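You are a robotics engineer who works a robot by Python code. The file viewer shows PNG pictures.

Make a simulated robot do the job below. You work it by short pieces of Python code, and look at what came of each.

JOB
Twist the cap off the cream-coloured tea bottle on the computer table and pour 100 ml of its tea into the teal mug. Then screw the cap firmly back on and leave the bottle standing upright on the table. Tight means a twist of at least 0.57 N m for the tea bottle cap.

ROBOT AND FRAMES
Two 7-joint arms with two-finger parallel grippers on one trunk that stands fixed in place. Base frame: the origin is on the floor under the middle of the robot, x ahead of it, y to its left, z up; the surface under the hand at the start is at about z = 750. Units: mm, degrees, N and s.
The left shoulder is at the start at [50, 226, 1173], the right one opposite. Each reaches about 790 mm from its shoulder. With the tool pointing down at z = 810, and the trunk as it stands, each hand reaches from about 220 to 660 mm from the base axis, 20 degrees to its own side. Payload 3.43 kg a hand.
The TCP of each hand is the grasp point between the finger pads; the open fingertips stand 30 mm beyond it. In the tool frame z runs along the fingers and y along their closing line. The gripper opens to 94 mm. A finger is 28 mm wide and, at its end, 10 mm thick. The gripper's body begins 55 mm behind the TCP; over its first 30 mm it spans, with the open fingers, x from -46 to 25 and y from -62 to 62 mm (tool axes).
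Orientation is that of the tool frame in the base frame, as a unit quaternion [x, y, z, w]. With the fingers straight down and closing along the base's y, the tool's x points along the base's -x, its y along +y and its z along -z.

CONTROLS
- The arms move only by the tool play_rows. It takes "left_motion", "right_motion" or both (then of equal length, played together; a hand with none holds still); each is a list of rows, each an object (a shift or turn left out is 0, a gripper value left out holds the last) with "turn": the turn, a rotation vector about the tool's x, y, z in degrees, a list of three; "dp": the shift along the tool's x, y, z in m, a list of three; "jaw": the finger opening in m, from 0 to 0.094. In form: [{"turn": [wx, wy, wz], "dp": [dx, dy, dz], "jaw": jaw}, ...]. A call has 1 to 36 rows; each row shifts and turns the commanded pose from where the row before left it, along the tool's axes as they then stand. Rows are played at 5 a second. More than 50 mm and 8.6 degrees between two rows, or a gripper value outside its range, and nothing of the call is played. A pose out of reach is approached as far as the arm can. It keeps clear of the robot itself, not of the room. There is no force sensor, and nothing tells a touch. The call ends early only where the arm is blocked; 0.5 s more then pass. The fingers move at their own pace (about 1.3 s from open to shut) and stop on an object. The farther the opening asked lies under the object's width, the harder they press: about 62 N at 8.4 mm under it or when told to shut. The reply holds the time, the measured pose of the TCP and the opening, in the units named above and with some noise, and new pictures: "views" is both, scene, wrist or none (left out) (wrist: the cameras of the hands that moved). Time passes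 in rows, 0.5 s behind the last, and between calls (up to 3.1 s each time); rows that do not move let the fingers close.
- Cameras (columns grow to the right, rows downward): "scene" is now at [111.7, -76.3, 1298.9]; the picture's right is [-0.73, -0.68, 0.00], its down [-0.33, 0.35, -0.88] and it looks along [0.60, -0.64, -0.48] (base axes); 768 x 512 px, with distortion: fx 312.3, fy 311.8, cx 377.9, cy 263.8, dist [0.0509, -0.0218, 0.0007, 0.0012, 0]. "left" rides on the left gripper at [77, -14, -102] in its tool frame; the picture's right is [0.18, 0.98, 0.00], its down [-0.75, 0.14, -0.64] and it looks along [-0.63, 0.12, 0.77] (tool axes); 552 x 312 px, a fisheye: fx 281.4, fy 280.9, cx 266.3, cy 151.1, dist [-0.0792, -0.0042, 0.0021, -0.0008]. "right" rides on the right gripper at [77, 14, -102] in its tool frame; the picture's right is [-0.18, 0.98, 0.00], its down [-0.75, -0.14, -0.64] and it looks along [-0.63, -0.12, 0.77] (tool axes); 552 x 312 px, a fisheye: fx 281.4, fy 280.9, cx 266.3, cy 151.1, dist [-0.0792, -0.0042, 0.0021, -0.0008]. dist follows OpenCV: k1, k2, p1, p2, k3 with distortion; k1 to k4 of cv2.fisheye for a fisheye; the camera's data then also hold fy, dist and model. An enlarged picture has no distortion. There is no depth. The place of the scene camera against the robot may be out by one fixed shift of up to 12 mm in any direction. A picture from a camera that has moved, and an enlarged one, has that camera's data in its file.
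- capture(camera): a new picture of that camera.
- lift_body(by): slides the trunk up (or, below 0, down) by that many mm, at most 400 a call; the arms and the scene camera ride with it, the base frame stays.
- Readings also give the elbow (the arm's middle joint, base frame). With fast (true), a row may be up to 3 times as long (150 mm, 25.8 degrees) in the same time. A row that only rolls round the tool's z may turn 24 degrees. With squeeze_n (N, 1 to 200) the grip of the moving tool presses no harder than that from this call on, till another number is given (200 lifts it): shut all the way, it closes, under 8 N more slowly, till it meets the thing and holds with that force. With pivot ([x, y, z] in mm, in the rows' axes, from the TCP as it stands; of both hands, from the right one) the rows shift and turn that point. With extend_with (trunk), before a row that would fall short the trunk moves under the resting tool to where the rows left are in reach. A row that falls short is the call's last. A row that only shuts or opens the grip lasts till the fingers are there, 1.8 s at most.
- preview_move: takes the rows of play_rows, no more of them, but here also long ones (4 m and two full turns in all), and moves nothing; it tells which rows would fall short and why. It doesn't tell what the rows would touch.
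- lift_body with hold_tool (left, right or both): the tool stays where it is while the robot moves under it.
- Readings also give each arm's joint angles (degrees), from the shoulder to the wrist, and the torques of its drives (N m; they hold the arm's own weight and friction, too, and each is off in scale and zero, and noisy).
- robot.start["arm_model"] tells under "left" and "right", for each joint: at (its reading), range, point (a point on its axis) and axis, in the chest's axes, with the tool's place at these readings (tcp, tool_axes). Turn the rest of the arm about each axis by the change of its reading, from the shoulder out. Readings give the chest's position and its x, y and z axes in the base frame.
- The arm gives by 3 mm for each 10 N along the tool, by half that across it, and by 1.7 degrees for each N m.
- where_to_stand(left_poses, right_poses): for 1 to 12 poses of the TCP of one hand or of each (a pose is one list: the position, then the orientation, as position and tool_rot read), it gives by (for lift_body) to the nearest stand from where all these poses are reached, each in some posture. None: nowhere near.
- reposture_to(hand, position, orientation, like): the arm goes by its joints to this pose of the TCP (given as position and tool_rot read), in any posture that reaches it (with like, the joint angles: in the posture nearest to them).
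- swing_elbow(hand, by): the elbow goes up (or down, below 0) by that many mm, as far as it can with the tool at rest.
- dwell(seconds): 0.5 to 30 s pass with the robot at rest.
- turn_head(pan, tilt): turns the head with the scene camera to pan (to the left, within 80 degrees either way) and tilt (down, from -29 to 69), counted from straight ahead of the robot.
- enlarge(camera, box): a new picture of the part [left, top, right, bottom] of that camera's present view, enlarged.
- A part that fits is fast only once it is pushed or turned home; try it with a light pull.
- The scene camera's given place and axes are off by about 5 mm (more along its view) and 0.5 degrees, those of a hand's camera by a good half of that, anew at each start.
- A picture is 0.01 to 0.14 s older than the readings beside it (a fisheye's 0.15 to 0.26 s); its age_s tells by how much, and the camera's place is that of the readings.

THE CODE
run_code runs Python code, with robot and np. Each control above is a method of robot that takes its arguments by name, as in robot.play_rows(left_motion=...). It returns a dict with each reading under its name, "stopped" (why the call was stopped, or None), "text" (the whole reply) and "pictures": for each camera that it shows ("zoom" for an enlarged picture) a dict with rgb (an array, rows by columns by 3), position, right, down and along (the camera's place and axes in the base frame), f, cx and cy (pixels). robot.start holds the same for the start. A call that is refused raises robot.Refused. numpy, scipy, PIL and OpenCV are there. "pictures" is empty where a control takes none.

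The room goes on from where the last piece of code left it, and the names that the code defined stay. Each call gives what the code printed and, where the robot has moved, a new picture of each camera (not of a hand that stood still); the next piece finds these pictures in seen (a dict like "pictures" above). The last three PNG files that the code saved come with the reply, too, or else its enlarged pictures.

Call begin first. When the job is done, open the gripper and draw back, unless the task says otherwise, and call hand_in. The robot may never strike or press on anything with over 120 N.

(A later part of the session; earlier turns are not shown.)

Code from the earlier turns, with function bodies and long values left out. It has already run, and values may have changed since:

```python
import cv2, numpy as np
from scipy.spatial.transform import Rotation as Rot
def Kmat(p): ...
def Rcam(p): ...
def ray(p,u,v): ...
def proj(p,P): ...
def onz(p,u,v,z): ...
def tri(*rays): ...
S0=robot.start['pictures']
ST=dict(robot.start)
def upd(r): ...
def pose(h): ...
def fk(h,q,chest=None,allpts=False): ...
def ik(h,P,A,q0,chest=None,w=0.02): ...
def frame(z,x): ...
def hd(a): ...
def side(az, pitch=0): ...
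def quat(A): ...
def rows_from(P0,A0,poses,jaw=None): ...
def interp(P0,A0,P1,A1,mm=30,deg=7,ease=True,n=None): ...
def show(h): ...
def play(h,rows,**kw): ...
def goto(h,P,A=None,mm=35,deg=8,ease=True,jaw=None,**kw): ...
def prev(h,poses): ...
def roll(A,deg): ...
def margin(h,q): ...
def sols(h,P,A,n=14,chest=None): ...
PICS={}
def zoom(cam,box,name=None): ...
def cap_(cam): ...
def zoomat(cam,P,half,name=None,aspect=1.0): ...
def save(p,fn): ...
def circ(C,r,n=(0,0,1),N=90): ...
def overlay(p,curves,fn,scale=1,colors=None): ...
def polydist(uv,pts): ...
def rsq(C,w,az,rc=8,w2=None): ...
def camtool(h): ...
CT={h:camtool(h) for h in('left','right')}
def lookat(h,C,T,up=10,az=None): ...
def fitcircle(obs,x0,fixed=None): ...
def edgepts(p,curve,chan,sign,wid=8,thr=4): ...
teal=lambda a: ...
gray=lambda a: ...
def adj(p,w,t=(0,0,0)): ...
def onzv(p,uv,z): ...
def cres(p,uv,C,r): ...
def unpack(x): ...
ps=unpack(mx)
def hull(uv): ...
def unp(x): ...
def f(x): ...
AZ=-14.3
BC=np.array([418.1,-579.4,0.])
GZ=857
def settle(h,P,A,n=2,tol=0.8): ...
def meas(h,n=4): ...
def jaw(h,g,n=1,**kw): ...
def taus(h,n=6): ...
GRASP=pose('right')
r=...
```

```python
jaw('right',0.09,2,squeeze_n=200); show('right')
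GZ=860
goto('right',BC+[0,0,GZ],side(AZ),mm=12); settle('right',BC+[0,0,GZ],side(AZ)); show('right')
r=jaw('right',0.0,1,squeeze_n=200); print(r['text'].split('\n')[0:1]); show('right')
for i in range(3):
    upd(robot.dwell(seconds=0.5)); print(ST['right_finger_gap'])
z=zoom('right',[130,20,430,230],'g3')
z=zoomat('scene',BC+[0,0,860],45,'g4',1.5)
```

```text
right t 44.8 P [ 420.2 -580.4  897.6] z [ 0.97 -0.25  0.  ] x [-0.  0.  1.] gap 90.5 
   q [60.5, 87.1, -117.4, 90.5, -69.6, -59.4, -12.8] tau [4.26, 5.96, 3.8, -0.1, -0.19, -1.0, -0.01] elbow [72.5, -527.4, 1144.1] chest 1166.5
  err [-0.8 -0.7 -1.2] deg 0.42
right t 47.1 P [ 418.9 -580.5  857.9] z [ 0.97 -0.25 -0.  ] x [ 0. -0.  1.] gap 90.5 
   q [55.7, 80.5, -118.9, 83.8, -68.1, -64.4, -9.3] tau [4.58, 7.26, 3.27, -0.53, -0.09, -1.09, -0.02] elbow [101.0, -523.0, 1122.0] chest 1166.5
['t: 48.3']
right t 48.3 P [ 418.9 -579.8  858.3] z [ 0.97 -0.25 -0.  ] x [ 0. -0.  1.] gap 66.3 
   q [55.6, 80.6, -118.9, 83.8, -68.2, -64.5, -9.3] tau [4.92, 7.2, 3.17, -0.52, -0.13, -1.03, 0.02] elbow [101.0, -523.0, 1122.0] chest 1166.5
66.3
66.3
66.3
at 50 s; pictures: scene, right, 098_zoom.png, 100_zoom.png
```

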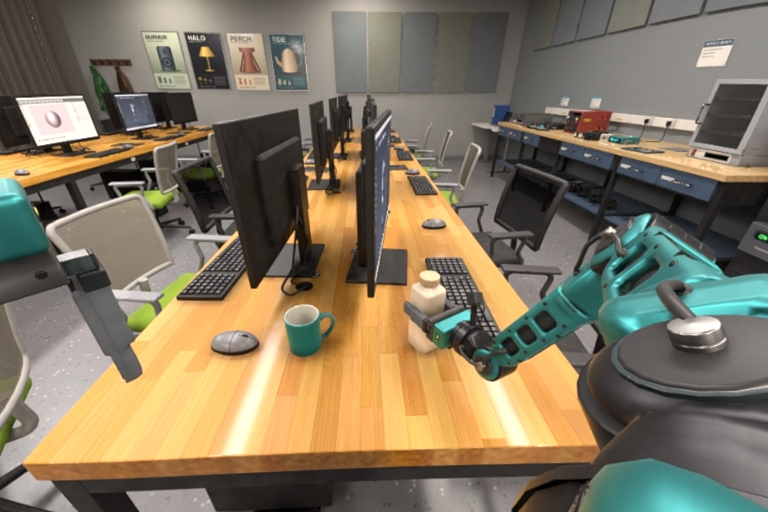

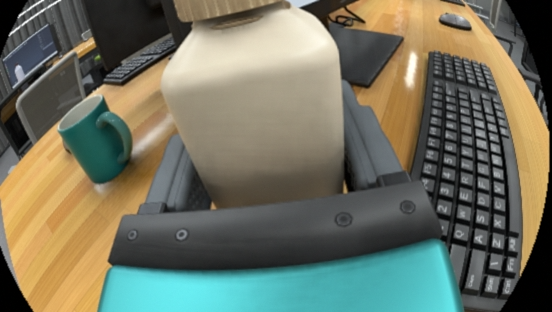

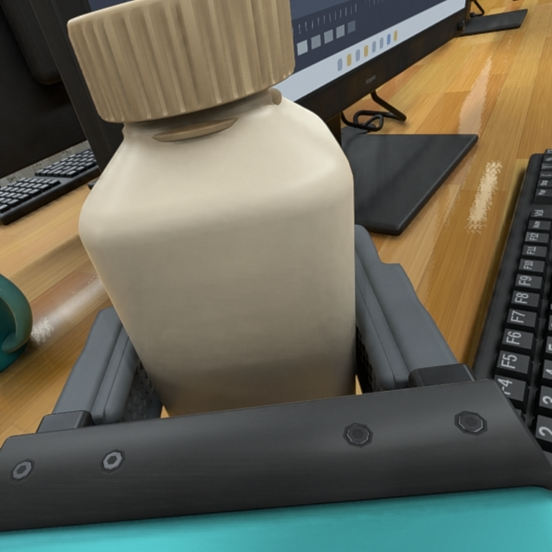

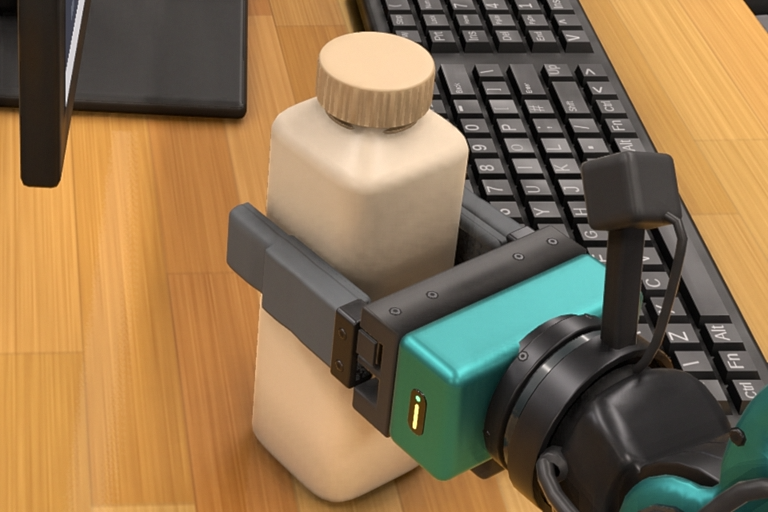

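```python
GRASP=pose('right'); QG=list(ST['right_joint angles'])
PICS['grasp_r']=cap_('right')
goto('right',GRASP[0]+[0,0,14],GRASP[1],mm=4); show('right'); print(taus('right',3)); show('right')
z=zoom('right',[130,20,430,230],'g5')
z=zoomat('scene',BC+[0,0,860],45,'g6',1.5)
```

```text
err [-1.7 -1.4 -0.4] deg 0.16
right t 51.2 P [ 417.2 -581.2  871.9] z [ 0.97 -0.25 -0.  ] x [ 0. -0.  1.] gap 66.3 
   q [57.0, 83.4, -117.7, 86.7, -69.0, -62.3, -10.6] tau [6.5, 7.92, 4.94, -0.45, -0.39, -1.88, 0.02] elbow [87.5, -526.3, 1129.8] chest 1166.5
(array([ 6.2 ,  7.5 ,  4.91, -0.7 , -0.32, -1.9 ,  0.01]), array([0.07, 0.18, 0.02, 0.08, 0.  , 0.01, 0.  ]))
right t 52.7 P [ 417.2 -581.2  871.7] z [ 0.97 -0.25 -0.  ] x [ 0. -0.  1.] gap 66.3 
   q [57.0, 83.3, -117.8, 86.6, -69.0, -62.4, -10.6] tau [6.29, 7.74, 4.94, -0.64, -0.33, -1.9, 0.01] elbow [87.5, -526.3, 1129.8] chest 1166.5
at 53 s; pictures: scene, right, 107_zoom.png, 109_zoom.png
```

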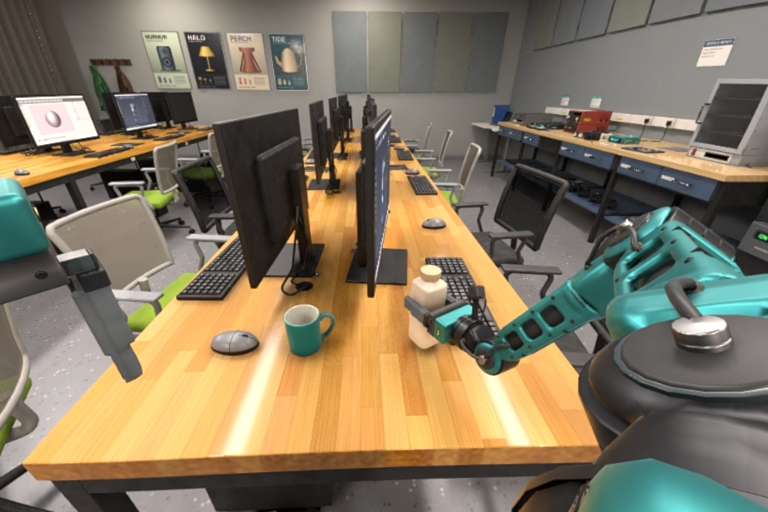

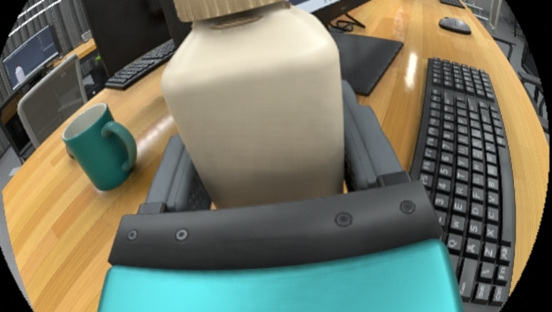

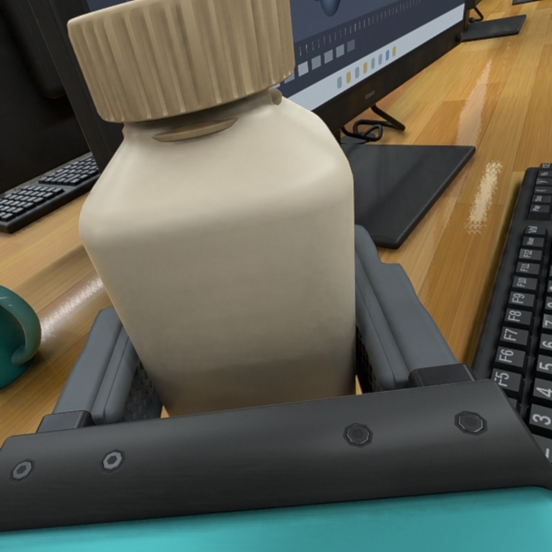

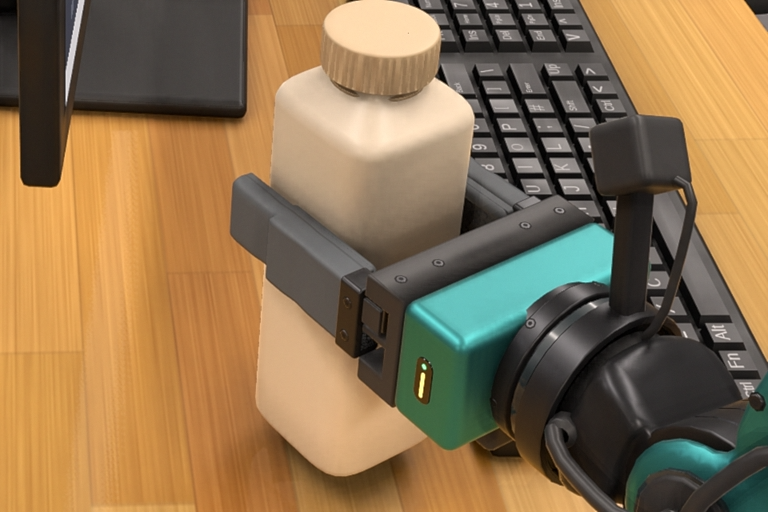

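```python
def jac(h,q):
    P,A=fk(h,q); J=np.zeros((6,7))
    for i in range(7):
        qq=np.array(q,float); qq[i]+=0.01; p,a=fk(h,qq)
        J[:3,i]=(p-P)/1000/np.radians(0.01); J[3:,i]=Rot.from_matrix(a@A.T).as_rotvec()/np.radians(0.01)
    return J
J=jac('right',ST['right_joint angles']); d=np.array([6.2,7.5,4.91,-0.7,-0.32,-1.9,0.01])-np.array([5.01,6.94,3.19,-0.53,-0.14,-1.04,0.])
print(J[2],d,d/J[2])
def track(h,poses,q,verbose=True,every=1):
    out=[]
    for i,(P,A) in enumerate(poses):
        q,e=ik(h,P,A,q,w=0.05); out.append(q)
        if verbose and (i%every==0 or i==len(poses)-1): 
            pts=fk(h,q,None,True)[2]; print(P.round(0),q.round(0),'m',round(margin(h,q)),'e',round(e,1),'elb',pts[3].round(0),'wr',pts[5].round(0))
    return out
def chain(start,wps,mm=40,deg=8):
    out=[];P,A=start
    for P1,A1 in wps:
        out+=interp(P,A,np.array(P1,float),A1,mm,deg,False); P,A=np.array(P1,float),A1
    return out
# bottle in the tool frame: axis = tool x ; lip at x=+81
def pourpose(L,az,tilt,lipx=81,lipr=18):
    A=roll(side(az),-tilt); lip=np.array([lipx,-lipr,0.])
    return np.array(L)-A@lip,A
print(pourpose([610,-381,885],-58,70)[0],roll(side(-58),-70))
wps=[([400,-540,920],side(-10)),([420,-330,930],side(10)),([420,-120,900],side(25)),([480,-330,900],side(-20)),pourpose([590,-392,965],-58,0),pourpose([606,-383,920],-58,45),pourpose([608,-381,885],-58,70),pourpose([608,-381,875],-58,90)]
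qs=track('right',chain(pose('right'),wps),ST['right_joint angles'],every=3)
prev('right',[(np.array(p,float),a) for p,a in wps]);
```

```text
[ 0.37  0.19  0.33 -0.07 -0.03 -0.19 -0.  ] [ 1.19  0.56  1.72 -0.17 -0.18 -0.86  0.01] [      3.23       2.9        5.2        2.59       5.73       4.61 -294337.94]
[ 540.23 -424.6   874.21] [[ 0.8  -0.29  0.53]
 [ 0.5  -0.18 -0.85]
 [ 0.34  0.94  0.  ]]
[ 409. -561.  896.] [  59.   89. -117.   94.  -72.  -60.  -14.] m 30 e 0.0 elb [  67. -529. 1146.] wr [ 223. -520.  896.]
[ 407. -470.  923.] [  60.   92. -115.  110.  -75.  -58.  -24.] m 32 e 0.0 elb [  51. -530. 1156.] wr [ 217. -459.  923.]
[ 417. -365.  928.] [  60.   86. -114.  119.  -74.  -57.  -35.] m 25 e 0.0 elb [  79. -528. 1140.] wr [ 228. -387.  928.]
[ 420. -260.  920.] [  59.   74. -114.  123.  -70.  -60.  -47.] m 21 e 0.0 elb [ 133. -513. 1106.] wr [ 236. -309.  920.]
[ 420. -155.  905.] [  57.   57. -113.  122.  -64.  -63.  -57.] m 22 e 0.0 elb [ 195. -472. 1061.] wr [ 244. -228.  905.]
[ 440. -190.  900.] [  54.   56. -110.  120.  -57.  -73.  -60.] m 24 e 0.0 elb [ 196. -468. 1053.] wr [ 253. -223.  900.]
[ 470. -295.  900.] [  54.   60. -105.  115.  -45.  -83.  -59.] m 29 e 0.0 elb [ 184. -479. 1062.] wr [ 285. -254.  900.]
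[ 518. -359.  894.] [ 54.  52. -97. 100. -30. -93. -61.] m 22 e 0.0 elb [ 213. -453. 1045.] wr [ 363. -249.  894.]
[ 575. -402.  884.] [ 56.  37. -89.  71. -18. -97. -63.] m 18 e 0.0 elb [ 262. -391. 1023.] wr [ 474. -240.  884.]
[ 561. -411.  880.] [ 58.  39. -94.  74. -15. -98. -82.] m 17 e 0.0 elb [ 259. -402. 1032.] wr [ 460. -250.  880.]
[ 547. -420.  875.] [  60.   41. -100.   77.  -12. -100. -101.] m 15 e 0.0 elb [ 257. -412. 1042.] wr [ 446. -259.  875.]
[ 540. -423.  875.] [  62.   42. -105.   79.   -9. -100. -117.] m 15 e 0.0 elb [ 259. -415. 1051.] wr [ 440. -262.  875.]
[ 539. -424.  887.] [  66.   43. -109.   81.   -6. -102. -136.] m 13 e 0.0 elb [ 264. -419. 1066.] wr [ 438. -263.  887.]
[ 539. -424.  893.] [  68.   43. -111.   82.   -5. -102. -142.] m 13 e 0.0 elb [ 266. -420. 1073.] wr [ 439. -263.  893.]
every row is in reach
at 53 s; pictures: scene
```

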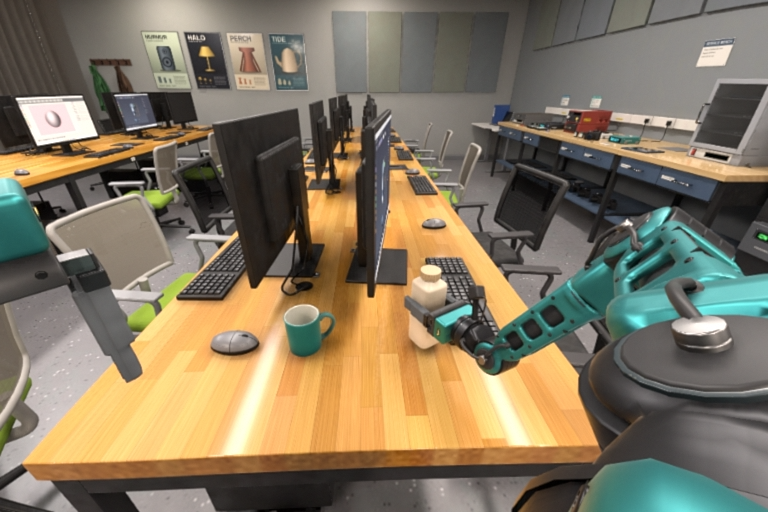

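```python
MC=np.array([618.,-375.,846.]); HAZ=np.degrees(np.arctan2(-441+377.4,582-617)); print(HAZ)
def ring(x,r,n=32): t=np.linspace(0,2*np.pi,n,endpoint=False); return np.c_[np.full(n,x),r*np.cos(t),r*np.sin(t)]
def sqx(x,w,rc=11): q=rsq([0,0,0],w,0,rc); return np.c_[np.full(len(q),x),q[:,0],q[:,1]]
def box(xr,yr,zr,st=7):
    g=[np.linspace(a,b,max(2,int((b-a)/st)+1)) for a,b in(xr,yr,zr)]; return np.array(np.meshgrid(*g)).reshape(3,-1).T
def model(cap=False):
    B=[ring(x,34) for x in np.arange(-109,50,5)]+[sqx(x,60) for x in np.arange(-109,48,5)]+[ring(55,29),ring(60,24)]+[ring(x,22 if cap else 19.5) for x in (66,72,78,84 if cap else 82)]
    F=[box((-14,14),(33,44),(0,30)),box((-14,14),(-44,-33),(0,30)),box((-15,15),(33,52),(-55,3)),box((-15,15),(-52,-33),(-55,3))]
    G=[box((-30,25),(-62,62),(-110,-55),14),box((-46,46),(-46,46),(-235,-110),15),box((60,102),(-6,38),(-135,-92))]
    return np.vstack(B),np.vstack(F),np.vstack(G)
hpts=np.array([MC+hd(HAZ)*r_+[0,0,dz] for r_,dz in[(39,-19),(46,-17),(53,-17),(60,-21),(66,-29),(69,-40),(68,-52),(62,-63),(52,-72),(40,-76)]])
def clear(P,A,M):
    out=[]
    for pts in M:
        W=P+pts@A.T
        dr=np.hypot(*(W[:,:2]-MC[:2]).T)-39.5; dz=W[:,2]-MC[2]
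        dm=np.where((dr<0)&(dz<0),np.maximum(dr,dz),np.hypot(np.maximum(dr,0),np.maximum(dz,0))).min()
        dh=np.linalg.norm(W[:,None]-hpts[None],axis=2).min()-8
        dt=W[:,2].min()-750
        dmon=np.hypot(*(W[:,:2]-[572,-543]).T).min()-12
        out.append([dm,dh,dt,dmon])
    return np.array(out)
M0=model(); M1=model(True)
print('handle top',tri(ray(ps['m1'],445,303),ray(ps['m2'],438,385)))
def lipat(az,back,h): return MC-hd(az+90)*back+[0,0,h]
for az in(-50,-58,-66):
    print(az)
    for tilt in(0,20,40,50,55,60,65,70,75,80,85,90):
        res=[]
        for back in (8,14,20):
            for h in range(5,200,2):
                c=clear(*pourpose(lipat(az,back,h),az,tilt),M0)
                if c[:,:2].min()>8 and c[:,2].min()>15: break
            res.append((back,h,c.min(0).round(0).tolist()))
        if tilt>=50: print(tilt,res)
```

```text
-118.82462495079446
handle top (array([ 594.08, -423.02,  834.8 ]), [0.7, 0.7])
-50
50 [(8, 81, [8.0, 14.0, 43.0, 53.0]), (14, 77, [9.0, 14.0, 39.0, 53.0]), (20, 65, [9.0, 9.0, 27.0, 53.0])]
55 [(8, 75, [10.0, 16.0, 49.0, 53.0]), (14, 61, [9.0, 9.0, 35.0, 53.0]), (20, 57, [15.0, 9.0, 31.0, 53.0])]
60 [(8, 57, [9.0, 10.0, 44.0, 53.0]), (14, 53, [15.0, 9.0, 40.0, 53.0]), (20, 49, [17.0, 9.0, 36.0, 53.0])]
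65 [(8, 49, [14.0, 9.0, 50.0, 53.0]), (14, 45, [14.0, 8.0, 46.0, 53.0]), (20, 39, [11.0, 8.0, 40.0, 53.0])]
70 [(8, 43, [14.0, 10.0, 59.0, 53.0]), (14, 37, [10.0, 8.0, 53.0, 53.0]), (20, 29, [8.0, 8.0, 45.0, 53.0])]
75 [(8, 35, [10.0, 9.0, 60.0, 53.0]), (14, 33, [9.0, 12.0, 58.0, 53.0]), (20, 25, [8.0, 12.0, 50.0, 53.0])]
80 [(8, 31, [9.0, 12.0, 64.0, 53.0]), (14, 27, [8.0, 14.0, 60.0, 53.0]), (20, 23, [9.0, 14.0, 56.0, 53.0])]
85 [(8, 27, [8.0, 15.0, 69.0, 53.0]), (14, 23, [9.0, 16.0, 65.0, 53.0]), (20, 21, [9.0, 15.0, 63.0, 53.0])]
90 [(8, 25, [10.0, 20.0, 77.0, 53.0]), (14, 19, [8.0, 15.0, 71.0, 53.0]), (20, 17, [9.0, 14.0, 69.0, 53.0])]
-58
50 [(8, 81, [8.0, 16.0, 43.0, 72.0]), (14, 77, [9.0, 17.0, 39.0, 72.0]), (20, 61, [9.0, 8.0, 23.0, 72.0])]
55 [(8, 75, [10.0, 19.0, 49.0, 72.0]), (14, 57, [9.0, 8.0, 31.0, 72.0]), (20, 53, [15.0, 8.0, 27.0, 72.0])]
60 [(8, 55, [9.0, 10.0, 42.0, 72.0]), (14, 51, [15.0, 9.0, 38.0, 72.0]), (20, 45, [13.0, 8.0, 32.0, 72.0])]
65 [(8, 47, [13.0, 9.0, 48.0, 72.0]), (14, 43, [12.0, 9.0, 44.0, 72.0]), (20, 37, [9.0, 10.0, 38.0, 72.0])]
70 [(8, 41, [12.0, 10.0, 57.0, 72.0]), (14, 35, [8.0, 10.0, 51.0, 72.0]), (20, 29, [8.0, 12.0, 45.0, 72.0])]
75 [(8, 35, [10.0, 11.0, 60.0, 72.0]), (14, 33, [9.0, 15.0, 58.0, 72.0]), (20, 25, [8.0, 15.0, 50.0, 72.0])]
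80 [(8, 31, [9.0, 15.0, 64.0, 72.0]), (14, 27, [8.0, 17.0, 60.0, 72.0]), (20, 23, [9.0, 16.0, 56.0, 72.0])]
85 [(8, 27, [8.0, 18.0, 69.0, 72.0]), (14, 23, [9.0, 18.0, 65.0, 72.0]), (20, 21, [9.0, 17.0, 63.0, 72.0])]
90 [(8, 25, [10.0, 22.0, 77.0, 72.0]), (14, 19, [8.0, 17.0, 71.0, 72.0]), (20, 17, [9.0, 16.0, 69.0, 72.0])]
-66
50 [(8, 81, [8.0, 19.0, 43.0, 89.0]), (14, 77, [9.0, 20.0, 39.0, 89.0]), (20, 57, [9.0, 9.0, 19.0, 89.0])]
55 [(8, 75, [10.0, 22.0, 49.0, 89.0]), (14, 55, [9.0, 9.0, 29.0, 89.0]), (20, 49, [13.0, 9.0, 23.0, 89.0])]
60 [(8, 51, [9.0, 8.0, 38.0, 89.0]), (14, 45, [10.0, 8.0, 32.0, 89.0]), (20, 39, [8.0, 11.0, 26.0, 89.0])]
65 [(8, 43, [10.0, 9.0, 44.0, 89.0]), (14, 39, [9.0, 11.0, 40.0, 89.0]), (20, 37, [9.0, 16.0, 38.0, 89.0])]
70 [(8, 37, [8.0, 11.0, 53.0, 89.0]), (14, 35, [8.0, 15.0, 51.0, 89.0]), (20, 29, [8.0, 18.0, 45.0, 89.0])]
75 [(8, 35, [10.0, 16.0, 60.0, 89.0]), (14, 33, [9.0, 20.0, 58.0, 89.0]), (20, 25, [8.0, 17.0, 50.0, 89.0])]
80 [(8, 31, [9.0, 19.0, 64.0, 89.0]), (14, 27, [8.0, 21.0, 60.0, 89.0]), (20, 23, [9.0, 19.0, 56.0, 89.0])]
85 [(8, 27, [8.0, 22.0, 69.0, 89.0]), (14, 23, [9.0, 20.0, 65.0, 89.0]), (20, 21, [9.0, 20.0, 63.0, 89.0])]
90 [(8, 25, [10.0, 24.0, 77.0, 89.0]), (14, 19, [8.0, 19.0, 71.0, 89.0]), (20, 17, [9.0, 20.0, 69.0, 89.0])]
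at 53 s; pictures: none, as the robot has not moved
```

```python
PAZ=-58
TT=[0,15,30,45,50,55,60,65,70,75,80,85,90,100]
BK=[110,85,55,26,19,15,14,14,14,15,16,17,18,20]
HH=[135,128,115,92,80,64,53,45,38,34,29,25,22,20]
def pp(t,dh=0,db=0): return pourpose(lipat(PAZ,np.interp(t,TT,BK)+db,np.interp(t,TT,HH)+dh),PAZ,t)
for t in range(0,91,5): print(t,pp(t)[0].round(0),clear(*pp(t),M1).min(0).round(0))
path=chain(pose('right'),[([415,-570,905],side(-16)),([440,-480,905],side(-35)),pp(0)])
print(np.min([clear(P,A,M1).min(0) for P,A in path],0))
goto('right',[415,-570,905],side(-16),mm=20)
goto('right',[440,-480,905],side(-35),mm=25,deg=6)
goto('right',*pp(0),mm=25,deg=6); show('right')
def tiltto(t0,t1,step=5,dh=0,db=0,fromcmd=True):
    n=max(1,int(np.ceil(abs(t1-t0)/step))); ts=np.linspace(t0,t1,n+1)[1:]
    st=pp(t0,dh,db) if fromcmd else pose('right')
    return play('right',rows_from(*st,[pp(t,dh,db) for t in ts]))
tiltto(0,45,fromcmd=False); show('right'); print(pp(45)[0])
```

```text
0 [ 509. -443.  900.] [52. 32. 41. 72.]
5 [ 511. -442.  900.] [50. 38. 38. 72.]
10 [ 512. -441.  900.] [48. 44. 36. 72.]
15 [ 513. -440.  900.] [46. 48. 36. 72.]
20 [ 517. -438.  900.] [42. 46. 36. 72.]
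25 [ 520. -436.  900.] [40. 43. 36. 72.]
30 [ 524. -434.  900.] [37. 40. 38. 72.]
35 [ 528. -431.  897.] [33. 36. 39. 72.]
40 [ 532. -429.  895.] [27. 32. 40. 72.]
45 [ 537. -426.  893.] [22. 27. 42. 72.]
50 [ 539. -424.  888.] [14. 22. 42. 72.]
55 [ 540. -424.  878.] [10. 14. 38. 72.]
60 [ 539. -424.  874.] [15. 11. 40. 72.]
65 [ 537. -425.  873.] [14. 10. 46. 72.]
70 [ 536. -426.  873.] [11. 12. 54. 72.]
75 [ 535. -427.  876.] [11. 16. 59. 72.]
80 [ 534. -427.  879.] [11. 20. 62. 72.]
85 [ 534. -428.  882.] [12. 20. 67. 72.]
90 [ 534. -427.  886.] [12. 20. 74. 72.]
[52.25 31.94 41.   72.1 ]
  err [0.3 0.4 1.1] deg 0.27
  err [0.  1.3 0.9] deg 0.21
  err [ 2.95 -3.37 -1.8 ] deg 0.45
right t 57.3 P [ 512.4 -446.2  898.2] z [ 0.52 -0.85  0.  ] x [-0.  0.  1.] gap 66.3 
   q [59.5, 50.2, -99.6, 88.2, -13.7, -102.2, -56.5] tau [12.68, 4.62, 5.04, 1.15, -1.69, -1.05, 0.0] elbow [230.2, -445.3, 1060.9] chest 1171.9
right t 59.5 P [ 537.4 -424.9  894.6] z [ 0.53 -0.85  0.  ] x [0.6  0.37 0.71] gap 66.3 
   q [66.9, 43.4, -109.7, 82.5, -5.9, -102.2, -97.2] tau [13.57, 3.47, 4.4, 0.24, -1.54, -1.1, -0.15] elbow [261.7, -417.8, 1075.3] chest 1171.6
[ 536.58 -425.87  893.45]
at 59 s; pictures: scene, right
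```

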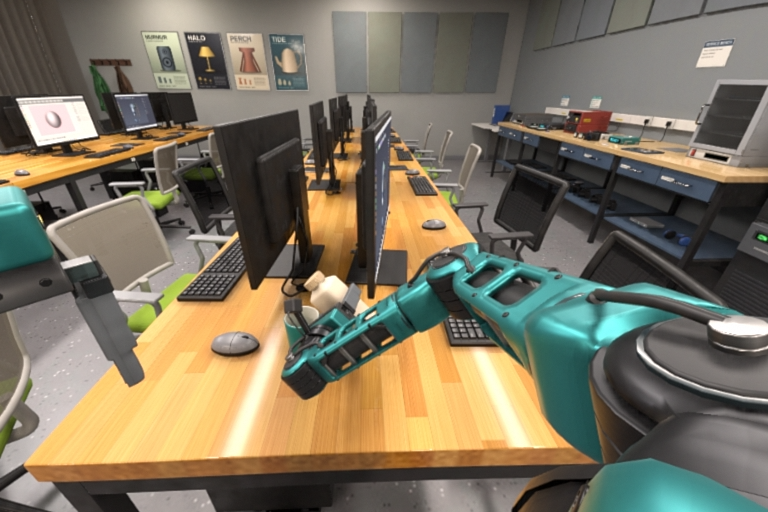

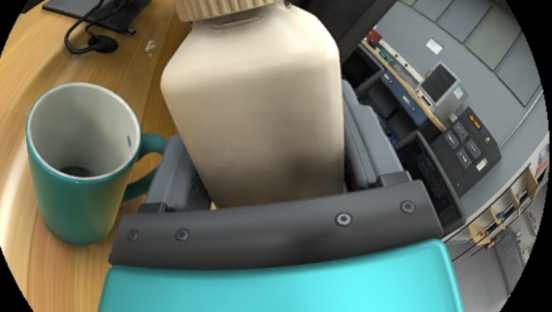

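```python
def camdir(h,u,v):
    p=dict(S0[h]); p['right'],p['down'],p['along']=np.eye(3); p['position']=np.zeros(3)
    return CT[h][1]@ray(p,u,v)[1]
def obspose(h,C,T,uv,spin):
    v=camdir(h,*uv); d=np.array(T,float)-C; d/=np.linalg.norm(d)
    A0=side(-45,35); ax=np.cross(A0@v,d); R=Rot.from_rotvec(ax/np.linalg.norm(ax)*np.arccos((A0@v)@d)).as_matrix()
    A=Rot.from_rotvec(d*np.radians(spin)).as_matrix()@R@A0
    return np.array(C)-A@CT[h][0],A
for C in([555,-200,1170],[570,-210,1150]):
  for spin in(-60,-30,0,30):
    P,A=obspose('left',np.array(C,float),MC-[0,0,30],(430,95),spin)
    q,e=ik('left',P,A,[110,0,-90,50,0,-20,0],w=0.01)
    print(C,spin,P.round(0),A[:,2],A[:,0],q.round(0),round(margin('left',q)),round(e,1),fk('left',q,None,True)[2][5].round(0))
print('twist')
Adown=frame([0,0,-1],[-1,0,0])
for Pst in([420,-120,1000],[400,-100,1000],[420,-140,960]):
    q,e=ik('left',np.array(Pst,float),Adown,ST['left_joint angles']); print(q.round(0),e,fk('left',q,None,True)[2][3])
```

```text
[555, -200, 1170] -60 [ 527. -197. 1045.] [ 0.38  0.24 -0.89] [0.91 0.09 0.41] [  96.  -23.  -90.   49.   69.  -88. -102.] 0 41.5 [ 431. -186. 1212.]
[555, -200, 1170] -30 [ 562. -181. 1043.] [ 0.65  0.07 -0.76] [ 0.73 -0.34  0.59] [  92.  -23.  -90.   48.   52.  -81. -125.] 0 6.5 [ 435. -185. 1186.]
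[555, -200, 1170] 0 [ 599. -183. 1051.] [ 0.78 -0.21 -0.59] [ 0.34 -0.65  0.68] [ 113.  -23. -131.   57. -102.   41.   52.] 0 0.0 [ 452. -142. 1164.]
[555, -200, 1170] 30 [ 629. -201. 1065.] [ 0.72 -0.52 -0.45] [-0.15 -0.75  0.64] [ 106.  -15. -125.   55. -120.   21.   33.] 8 0.0 [ 492. -102. 1151.]
[570, -210, 1150] -60 [ 539. -206. 1025.] [ 0.37  0.24 -0.9 ] [0.92 0.07 0.39] [  93.  -23.  -90.   47.   67.  -84. -105.] 0 50.1 [ 440. -183. 1194.]
[570, -210, 1150] -30 [ 574. -191. 1023.] [ 0.63  0.06 -0.77] [ 0.73 -0.36  0.58] [  89.  -23.  -90.   46.   51.  -76. -127.] 0 15.6 [ 446. -180. 1167.]
[570, -210, 1150] 0 [ 612. -193. 1030.] [ 0.76 -0.23 -0.61] [ 0.34 -0.66  0.67] [ 104.  -23. -123.   48. -107.   43.   44.] 0 0.0 [ 468. -150. 1146.]
[570, -210, 1150] 30 [ 642. -213. 1043.] [ 0.7  -0.54 -0.47] [-0.15 -0.75  0.64] [ 105.  -23. -138.   44.  -98.   12.   22.] 0 0.0 [ 509. -111. 1132.]
twist
[  98.   -8.  -97.   73.  -80.   85. -101.] 0.007445226136628525 [ 346.27  164.5  1211.12]
[ 99.  -3. -96.  82. -81.  85. -96.] 0.004106231712790545 [ 349.79  189.33 1214.28]
[  94.  -12. -100.   67.  -82.   82. -101.] 0.009547646039223609 [ 342.93  141.77 1188.58]
at 59 s; pictures: none, as the robot has not moved
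```

```python
OBS=obspose('left',np.array([548,-195,1165.]),MC-[0,0,30],(425,100),30)
print(OBS)
path=chain(pose('left'),[OBS],30,7)
qs=track('left',path,ST['left_joint angles'],every=4)
r=prev('left',[OBS])
if 'every row' in r['text']:
    goto('left',*OBS,jaw=0.044); show('left')
    tiltto(45,60,2.5); robot.dwell(seconds=0.5); show('right')
    save(cap_('left'),'l0.png'); save(cap_('right'),'r0.png')
    save(zoomat('left',MC+[0,0,10],50,'o1',1.5),'o1.png')
```

```text
(array([ 623.27, -200.88, 1060.87]), array([[-0.15, -0.67,  0.73],
       [-0.73, -0.42, -0.54],
       [ 0.67, -0.61, -0.42]]))
[ 363.  -34. 1141.] [111.  12. -83.  97. -68.  94. -87.] m 21 e 0.0 elb [ 331.  269. 1282.] wr [ 362.  -20. 1330.]
[ 428.  -76. 1121.] [105.  13. -85.  91. -77.  77. -73.] m 36 e 0.0 elb [ 340.  273. 1252.] wr [ 409.  -10. 1298.]
[ 493. -117. 1101.] [ 99.  11. -87.  86. -90.  58. -53.] m 34 e 0.0 elb [ 348.  264. 1222.] wr [ 440.  -14. 1251.]
[ 558. -159. 1081.] [  93.    5.  -90.   77. -112.   44.  -24.] m 28 e 0.0 elb [ 354.  231. 1188.] wr [ 463.  -43. 1197.]
[ 623. -201. 1061.] [  83.   -8.  -86.   58. -143.   38.    9.] m 15 e 0.0 elb [ 347.  162. 1139.] wr [ 485.  -98. 1141.]
every row is in reach
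  err [-0.57 -1.12 -0.57] deg 0.11
left t 64.4 P [ 622.7 -202.  1060.3] z [ 0.72 -0.54 -0.42] x [-0.15 -0.73  0.67] gap 44.4 
   q [85.0, -8.2, -87.9, 57.7, -142.1, 37.2, 10.7] tau [17.59, -0.94, 4.4, 0.46, -0.44, -0.5, -0.06] elbow [347.2, 159.2, 1146.4] chest 1169.3
right t 66.1 P [ 537.6 -422.8  874.2] z [ 0.53 -0.85  0.  ] x [0.73 0.46 0.5 ] gap 66.3 
   q [66.8, 40.6, -113.0, 78.5, -3.7, -101.1, -108.9] tau [13.43, 2.38, 4.09, 0.12, -1.45, -1.36, -0.15] elbow [267.8, -412.6, 1067.0] chest 1169.3
at 67 s; pictures: scene, right, left, l0.png, r0.png, o1.png
```

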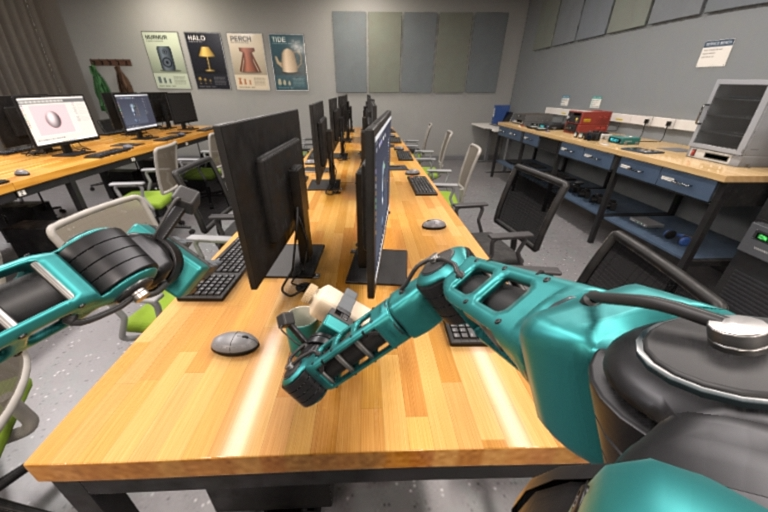

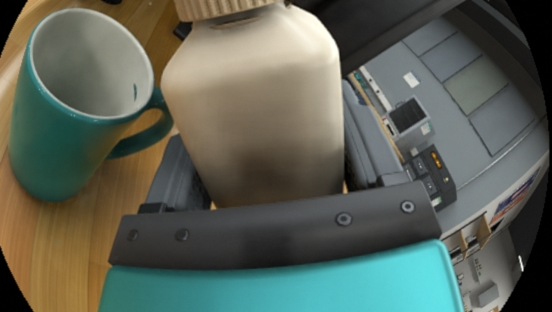

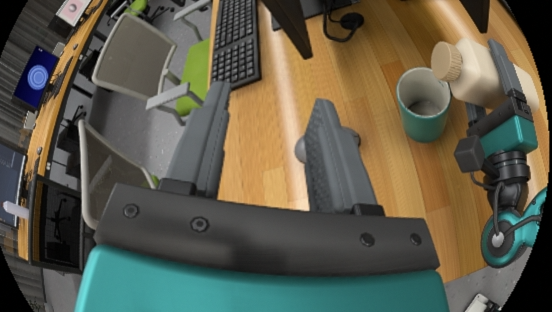

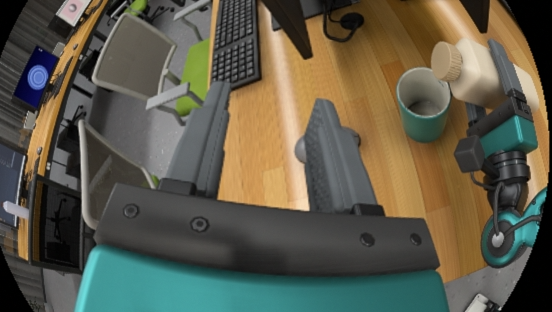

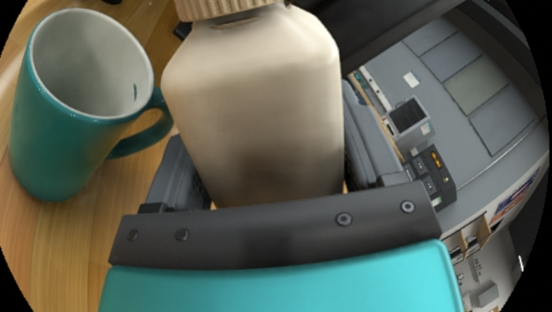

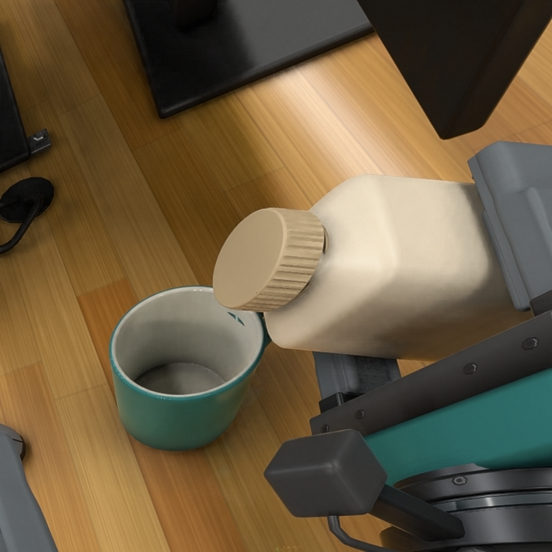

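```python
def toolcurves(h,curves):
    P,A=pose(h); return [P+c@A.T for c in curves]
def closed(c): return np.vstack([c,c[:1]])
def ovl(p,fn,sc=2):
    cv=toolcurves('right',[closed(ring(84,21.6)),closed(ring(67,21.6)),sqx(47,60)])
    P,A=pose('right'); lip=P+A@np.array([81,-18,0.])
    overlay(p,cv+[circ(MC,37.2),circ(MC-[0,0,88],33.4),np.array([lip,[lip[0],lip[1],758]])],fn,sc)
ovl(PICS['o1'],'o1o.png')
tiltto(60,82,2.5); robot.dwell(seconds=0.5); show('right'); print(pp(82)[0])
z=zoomat('left',MC+[0,0,0],45,'o2'); ovl(z,'o2o.png')
ovl(cap_('right'),'r1.png')
```

```text
right t 68.6 P [ 533.2 -425.9  880.4] z [ 0.53 -0.85 -0.  ] x [0.84 0.52 0.14] gap 66.3 
   q [71.9, 40.8, -120.1, 81.2, 0.8, -101.9, -127.9] tau [13.88, 1.69, 4.52, -0.75, -1.32, -1.28, -0.09] elbow [272.5, -410.5, 1082.3] chest 1168.6
[ 533.94 -427.52  879.95]
at 69 s; pictures: scene, right, o1o.png, o2o.png, r1.png
```

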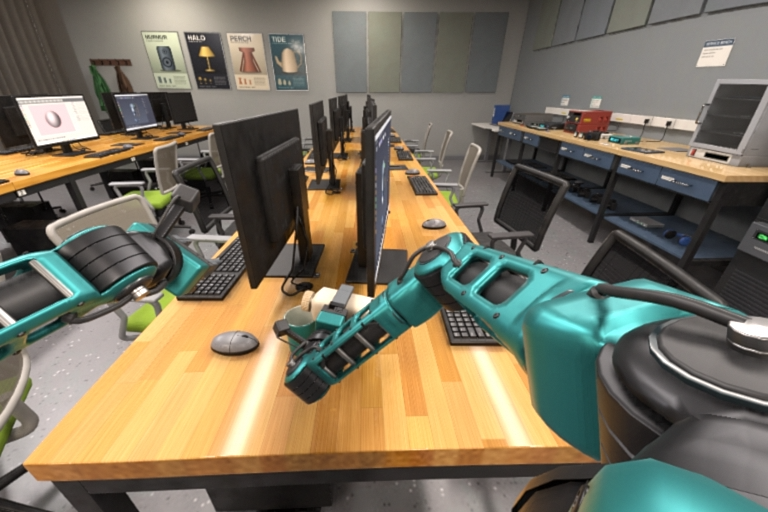

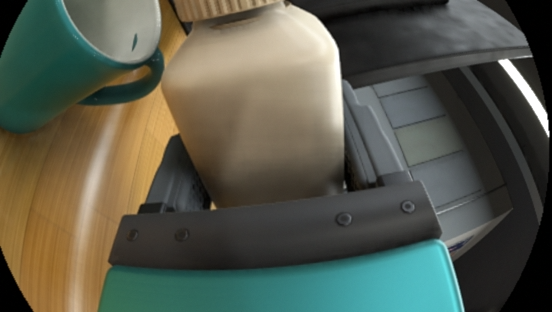

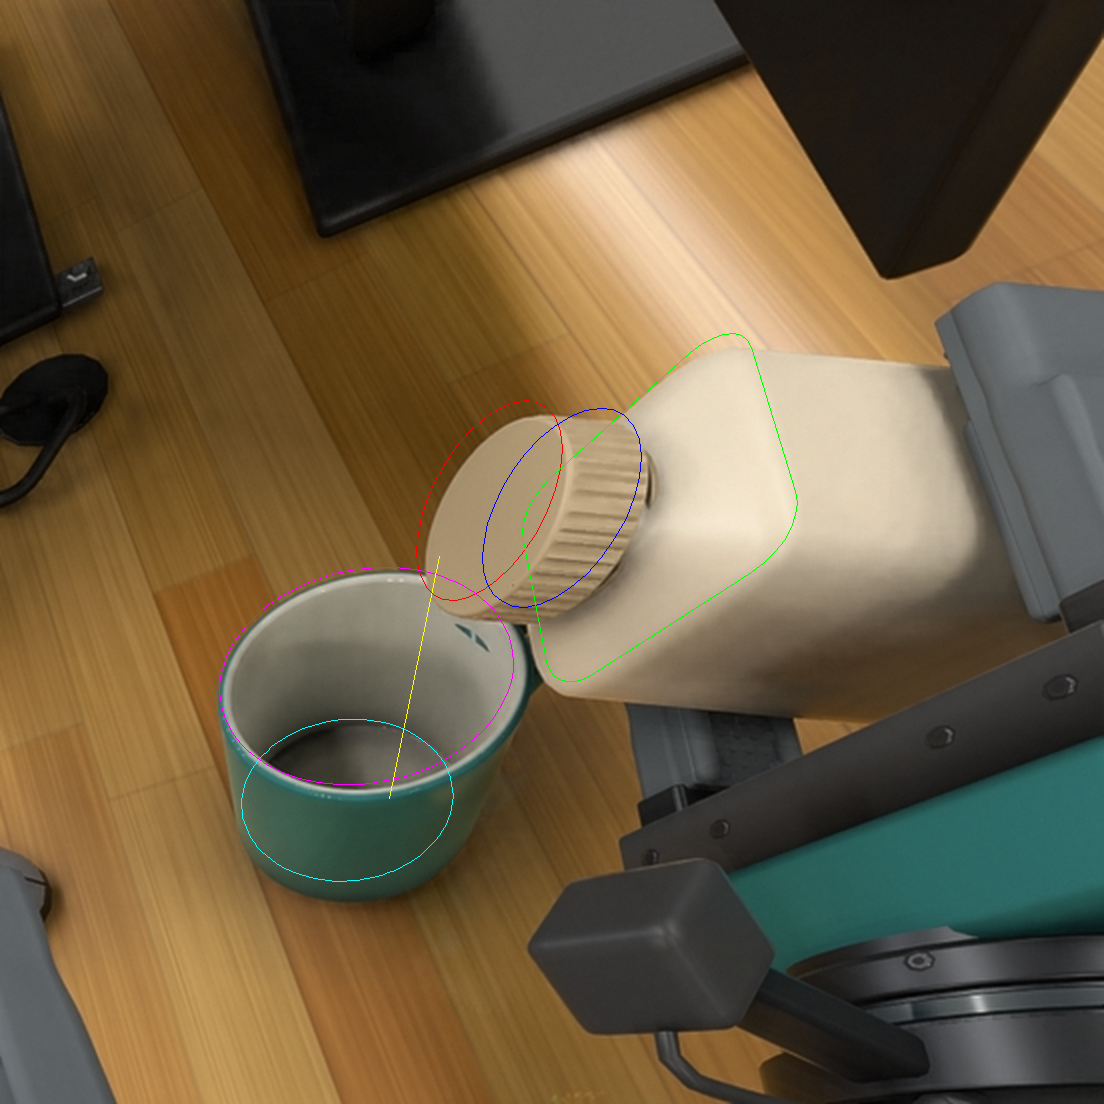

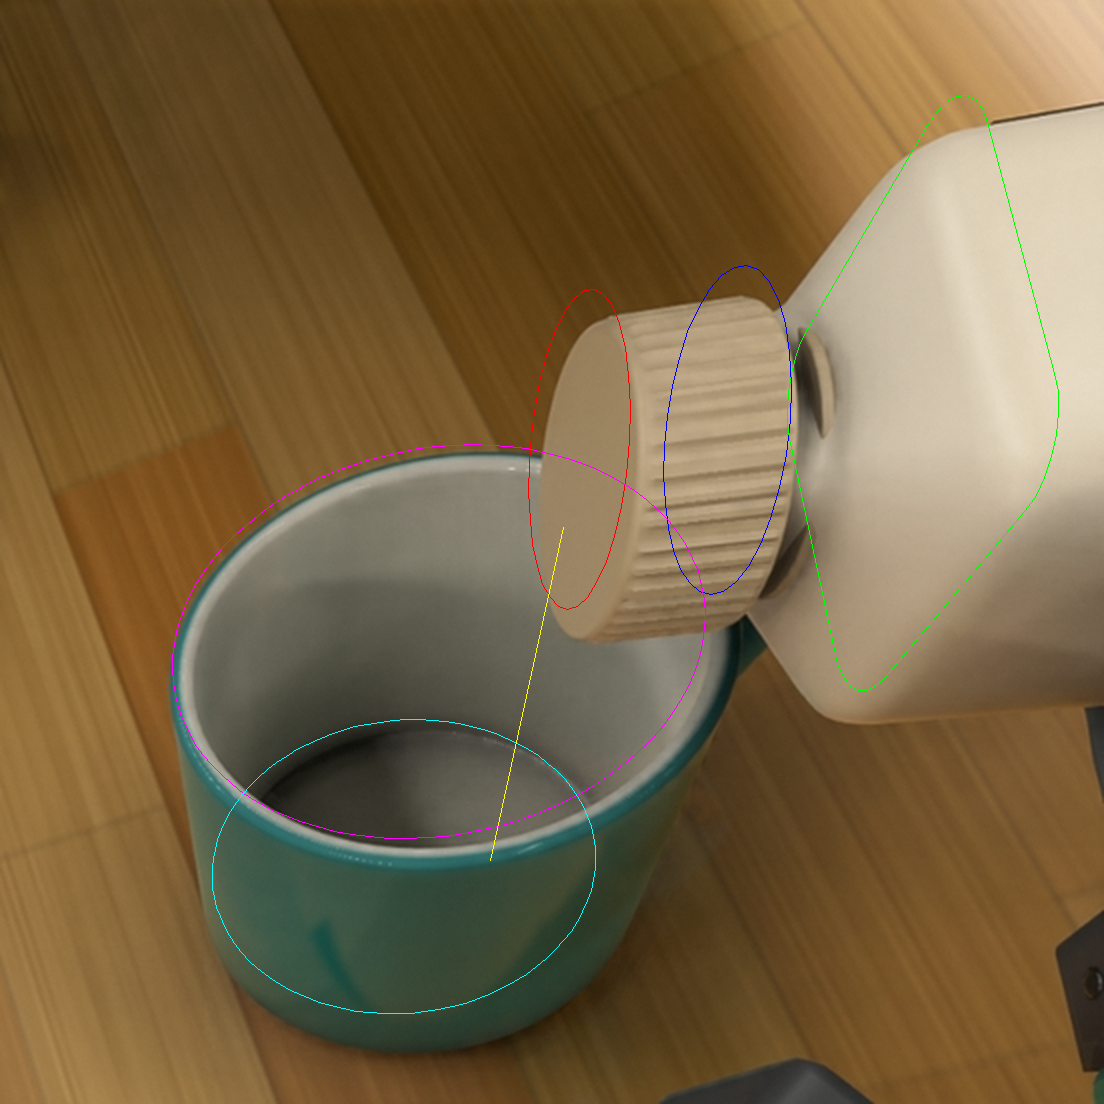

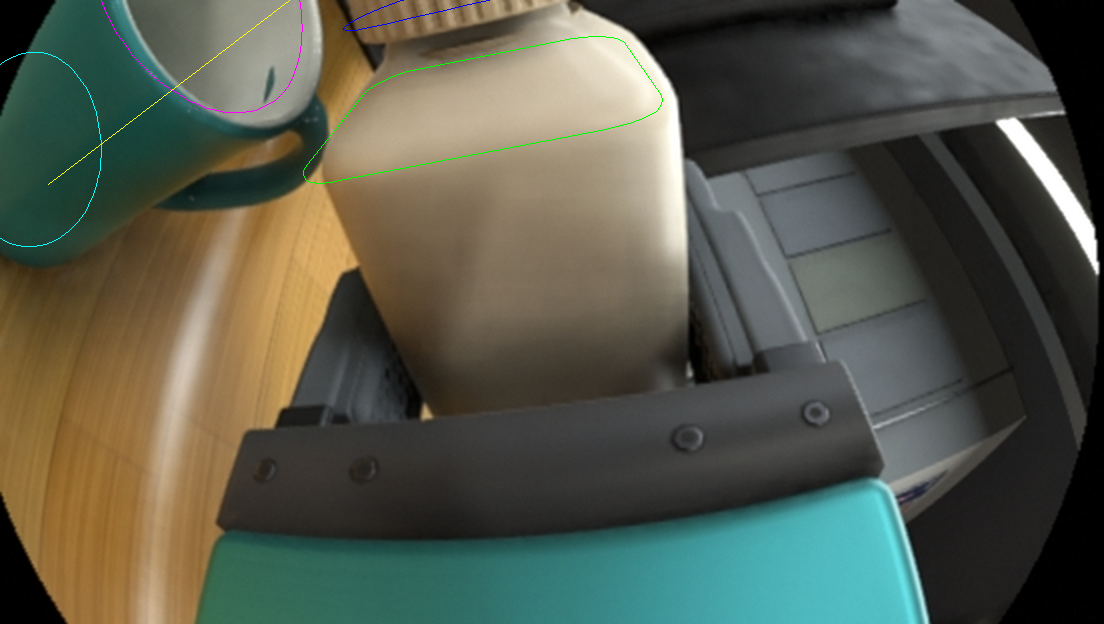

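```python
PICS['empty_left']=PICS['o2']
tiltto(82,0,5); show('right')
def down(a): return frame([0,0,-1],hd(a))   # tool x (camera side) towards azimuth a
STN=np.array([425,-115,940.]); SAZ=22
wr=[([470,-340,915],side(-25)),(STN,side(SAZ))]
qs=track('right',chain(pose('right'),wr),ST['right_joint angles'],every=3)
prev('right',wr)
wl=[([425,-115,1150],down(200))]
qs=track('left',chain(pose('left'),wl+[([425,-115,1040],down(200)),([425,-115,1040],down(130))]),ST['left_joint angles'],every=4)
prev('left',wl)
```

```text
right t 73.0 P [ 509.2 -441.3  901.8] z [ 0.53 -0.85 -0.  ] x [ 0. -0.  1.] gap 66.3 
   q [60.6, 50.8, -100.6, 90.4, -13.2, -103.3, -56.9] tau [11.75, 3.53, 5.23, 0.71, -1.64, -1.02, 0.0] elbow [228.3, -447.0, 1066.4] chest 1168.4
[ 501. -421.  904.] [  61.   53. -103.   97.  -17. -102.  -57.] m 13 e 0.0 elb [ 221. -456. 1068.] wr [ 383. -273.  905.]
[ 478. -360.  912.] [  62.   58. -109.  111.  -30.  -96.  -57.] m 19 e 0.0 elb [ 201. -474. 1080.] wr [ 316. -261.  912.]
[ 455. -265.  923.] [  63.   58. -115.  121.  -43.  -88.  -60.] m 23 e 0.0 elb [ 202. -474. 1081.] wr [ 268. -234.  923.]
[ 432. -152.  936.] [  66.   52. -119.  126.  -52.  -76.  -63.] m 18 e 0.0 elb [ 227. -456. 1079.] wr [ 248. -199.  936.]
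[ 425. -115.  940.] [  67.   50. -120.  126.  -53.  -71.  -63.] m 18 e 0.0 elb [ 239. -446. 1078.] wr [ 249. -186.  940.]
every row is in reach
[ 607. -195. 1067.] [  88.   -5.  -89.   62. -130.   39.   -1.] m 18 e 0.0 elb [ 350.  177. 1158.] wr [ 482.  -86. 1160.]
[ 547. -168. 1095.] [ 95.  -1. -84.  68. -99.  57. -42.] m 22 e 0.0 elb [ 352.  201. 1197.] wr [ 473.  -65. 1236.]
[ 486. -142. 1122.] [102.  -4. -81.  65. -84.  81. -67.] m 19 e 0.0 elb [ 344.  186. 1234.] wr [ 458.  -78. 1299.]
[ 425. -115. 1150.] [109. -10. -81.  61. -76. 104. -86.] m 11 e 0.0 elb [ 329.  154. 1266.] wr [ 425. -115. 1340.]
[ 425. -115. 1040.] [ 98.  -7. -88.  71. -83.  93. -90.] m 16 e 0.0 elb [ 346.  168. 1210.] wr [ 425. -115. 1230.]
[ 425. -115. 1040.] [  97.   -7.  -87.   71.  -84.   94. -121.] m 16 e 0.0 elb [ 346.  168. 1207.] wr [ 425. -115. 1230.]
[ 425. -115. 1040.] [  97.   -7.  -87.   71.  -85.   95. -152.] m 16 e 0.0 elb [ 346.  168. 1205.] wr [ 425. -115. 1230.]
every row is in reach
at 73 s; pictures: scene, right
```

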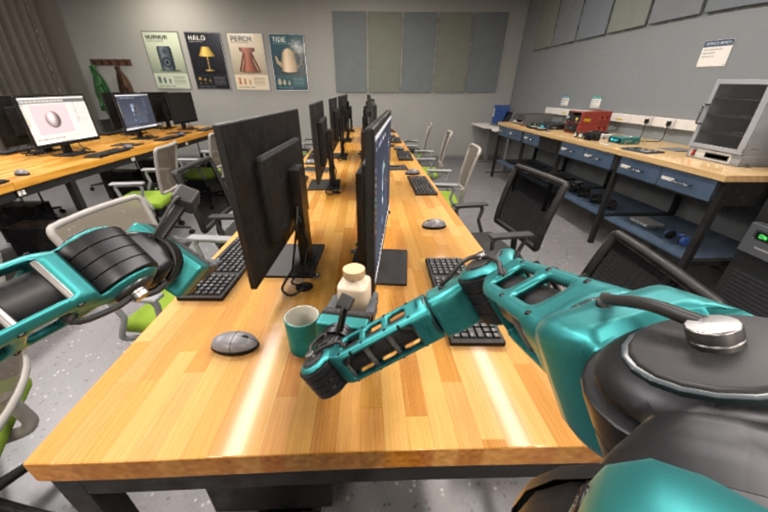

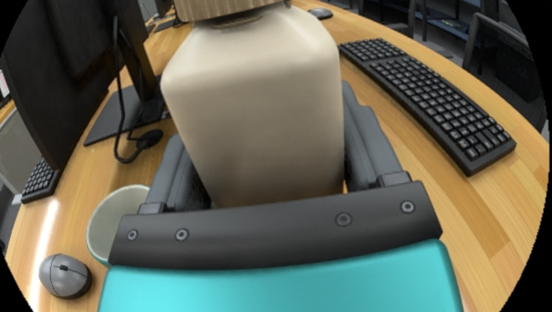

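```python
STN=np.array([415,-105,930.]); SAZ=24
goto('left',[415,-105,1120],down(200),jaw=0.07); show('left')
goto('right',[470,-340,915],side(-25),mm=30,deg=7)
goto('right',STN,side(SAZ),mm=30,deg=7); show('right')
r=upd(robot.turn_head(pan=-5,tilt=42))
robot.dwell(seconds=0.5)
z=zoomat('scene',STN+[0,0,80],60,'s0',1.5)
z=zoomat('left',STN+[0,0,75],60,'s1')
```

```text
err [-0.6 -0.1  0.9] deg 0.19
left t 77.2 P [ 414.4 -105.1 1120.9] z [ 0.  0. -1.] x [-0.94 -0.34 -0.  ] gap 70.1 
   q [107.7, -5.8, -85.3, 70.4, -74.4, 98.4, -81.7] tau [15.54, 1.89, 4.69, -1.66, 0.03, 0.14, 0.0] elbow [334.4, 173.7, 1262.1] chest 1168.4
  err [-1.  -0.7 -0.8] deg 0.12
  err [0.1 1.4 0.4] deg 0.14
right t 82.2 P [ 415.1 -103.6  930.4] z [ 0.91  0.41 -0.  ] x [ 0. -0.  1.] gap 66.3 
   q [66.8, 47.4, -122.2, 125.6, -54.9, -72.5, -62.3] tau [9.16, 1.0, 5.47, 3.95, -1.71, -1.02, -0.03] elbow [245.6, -438.1, 1073.2] chest 1168.4
at 84 s; pictures: scene, right, left, 143_zoom.png, 145_zoom.png
```

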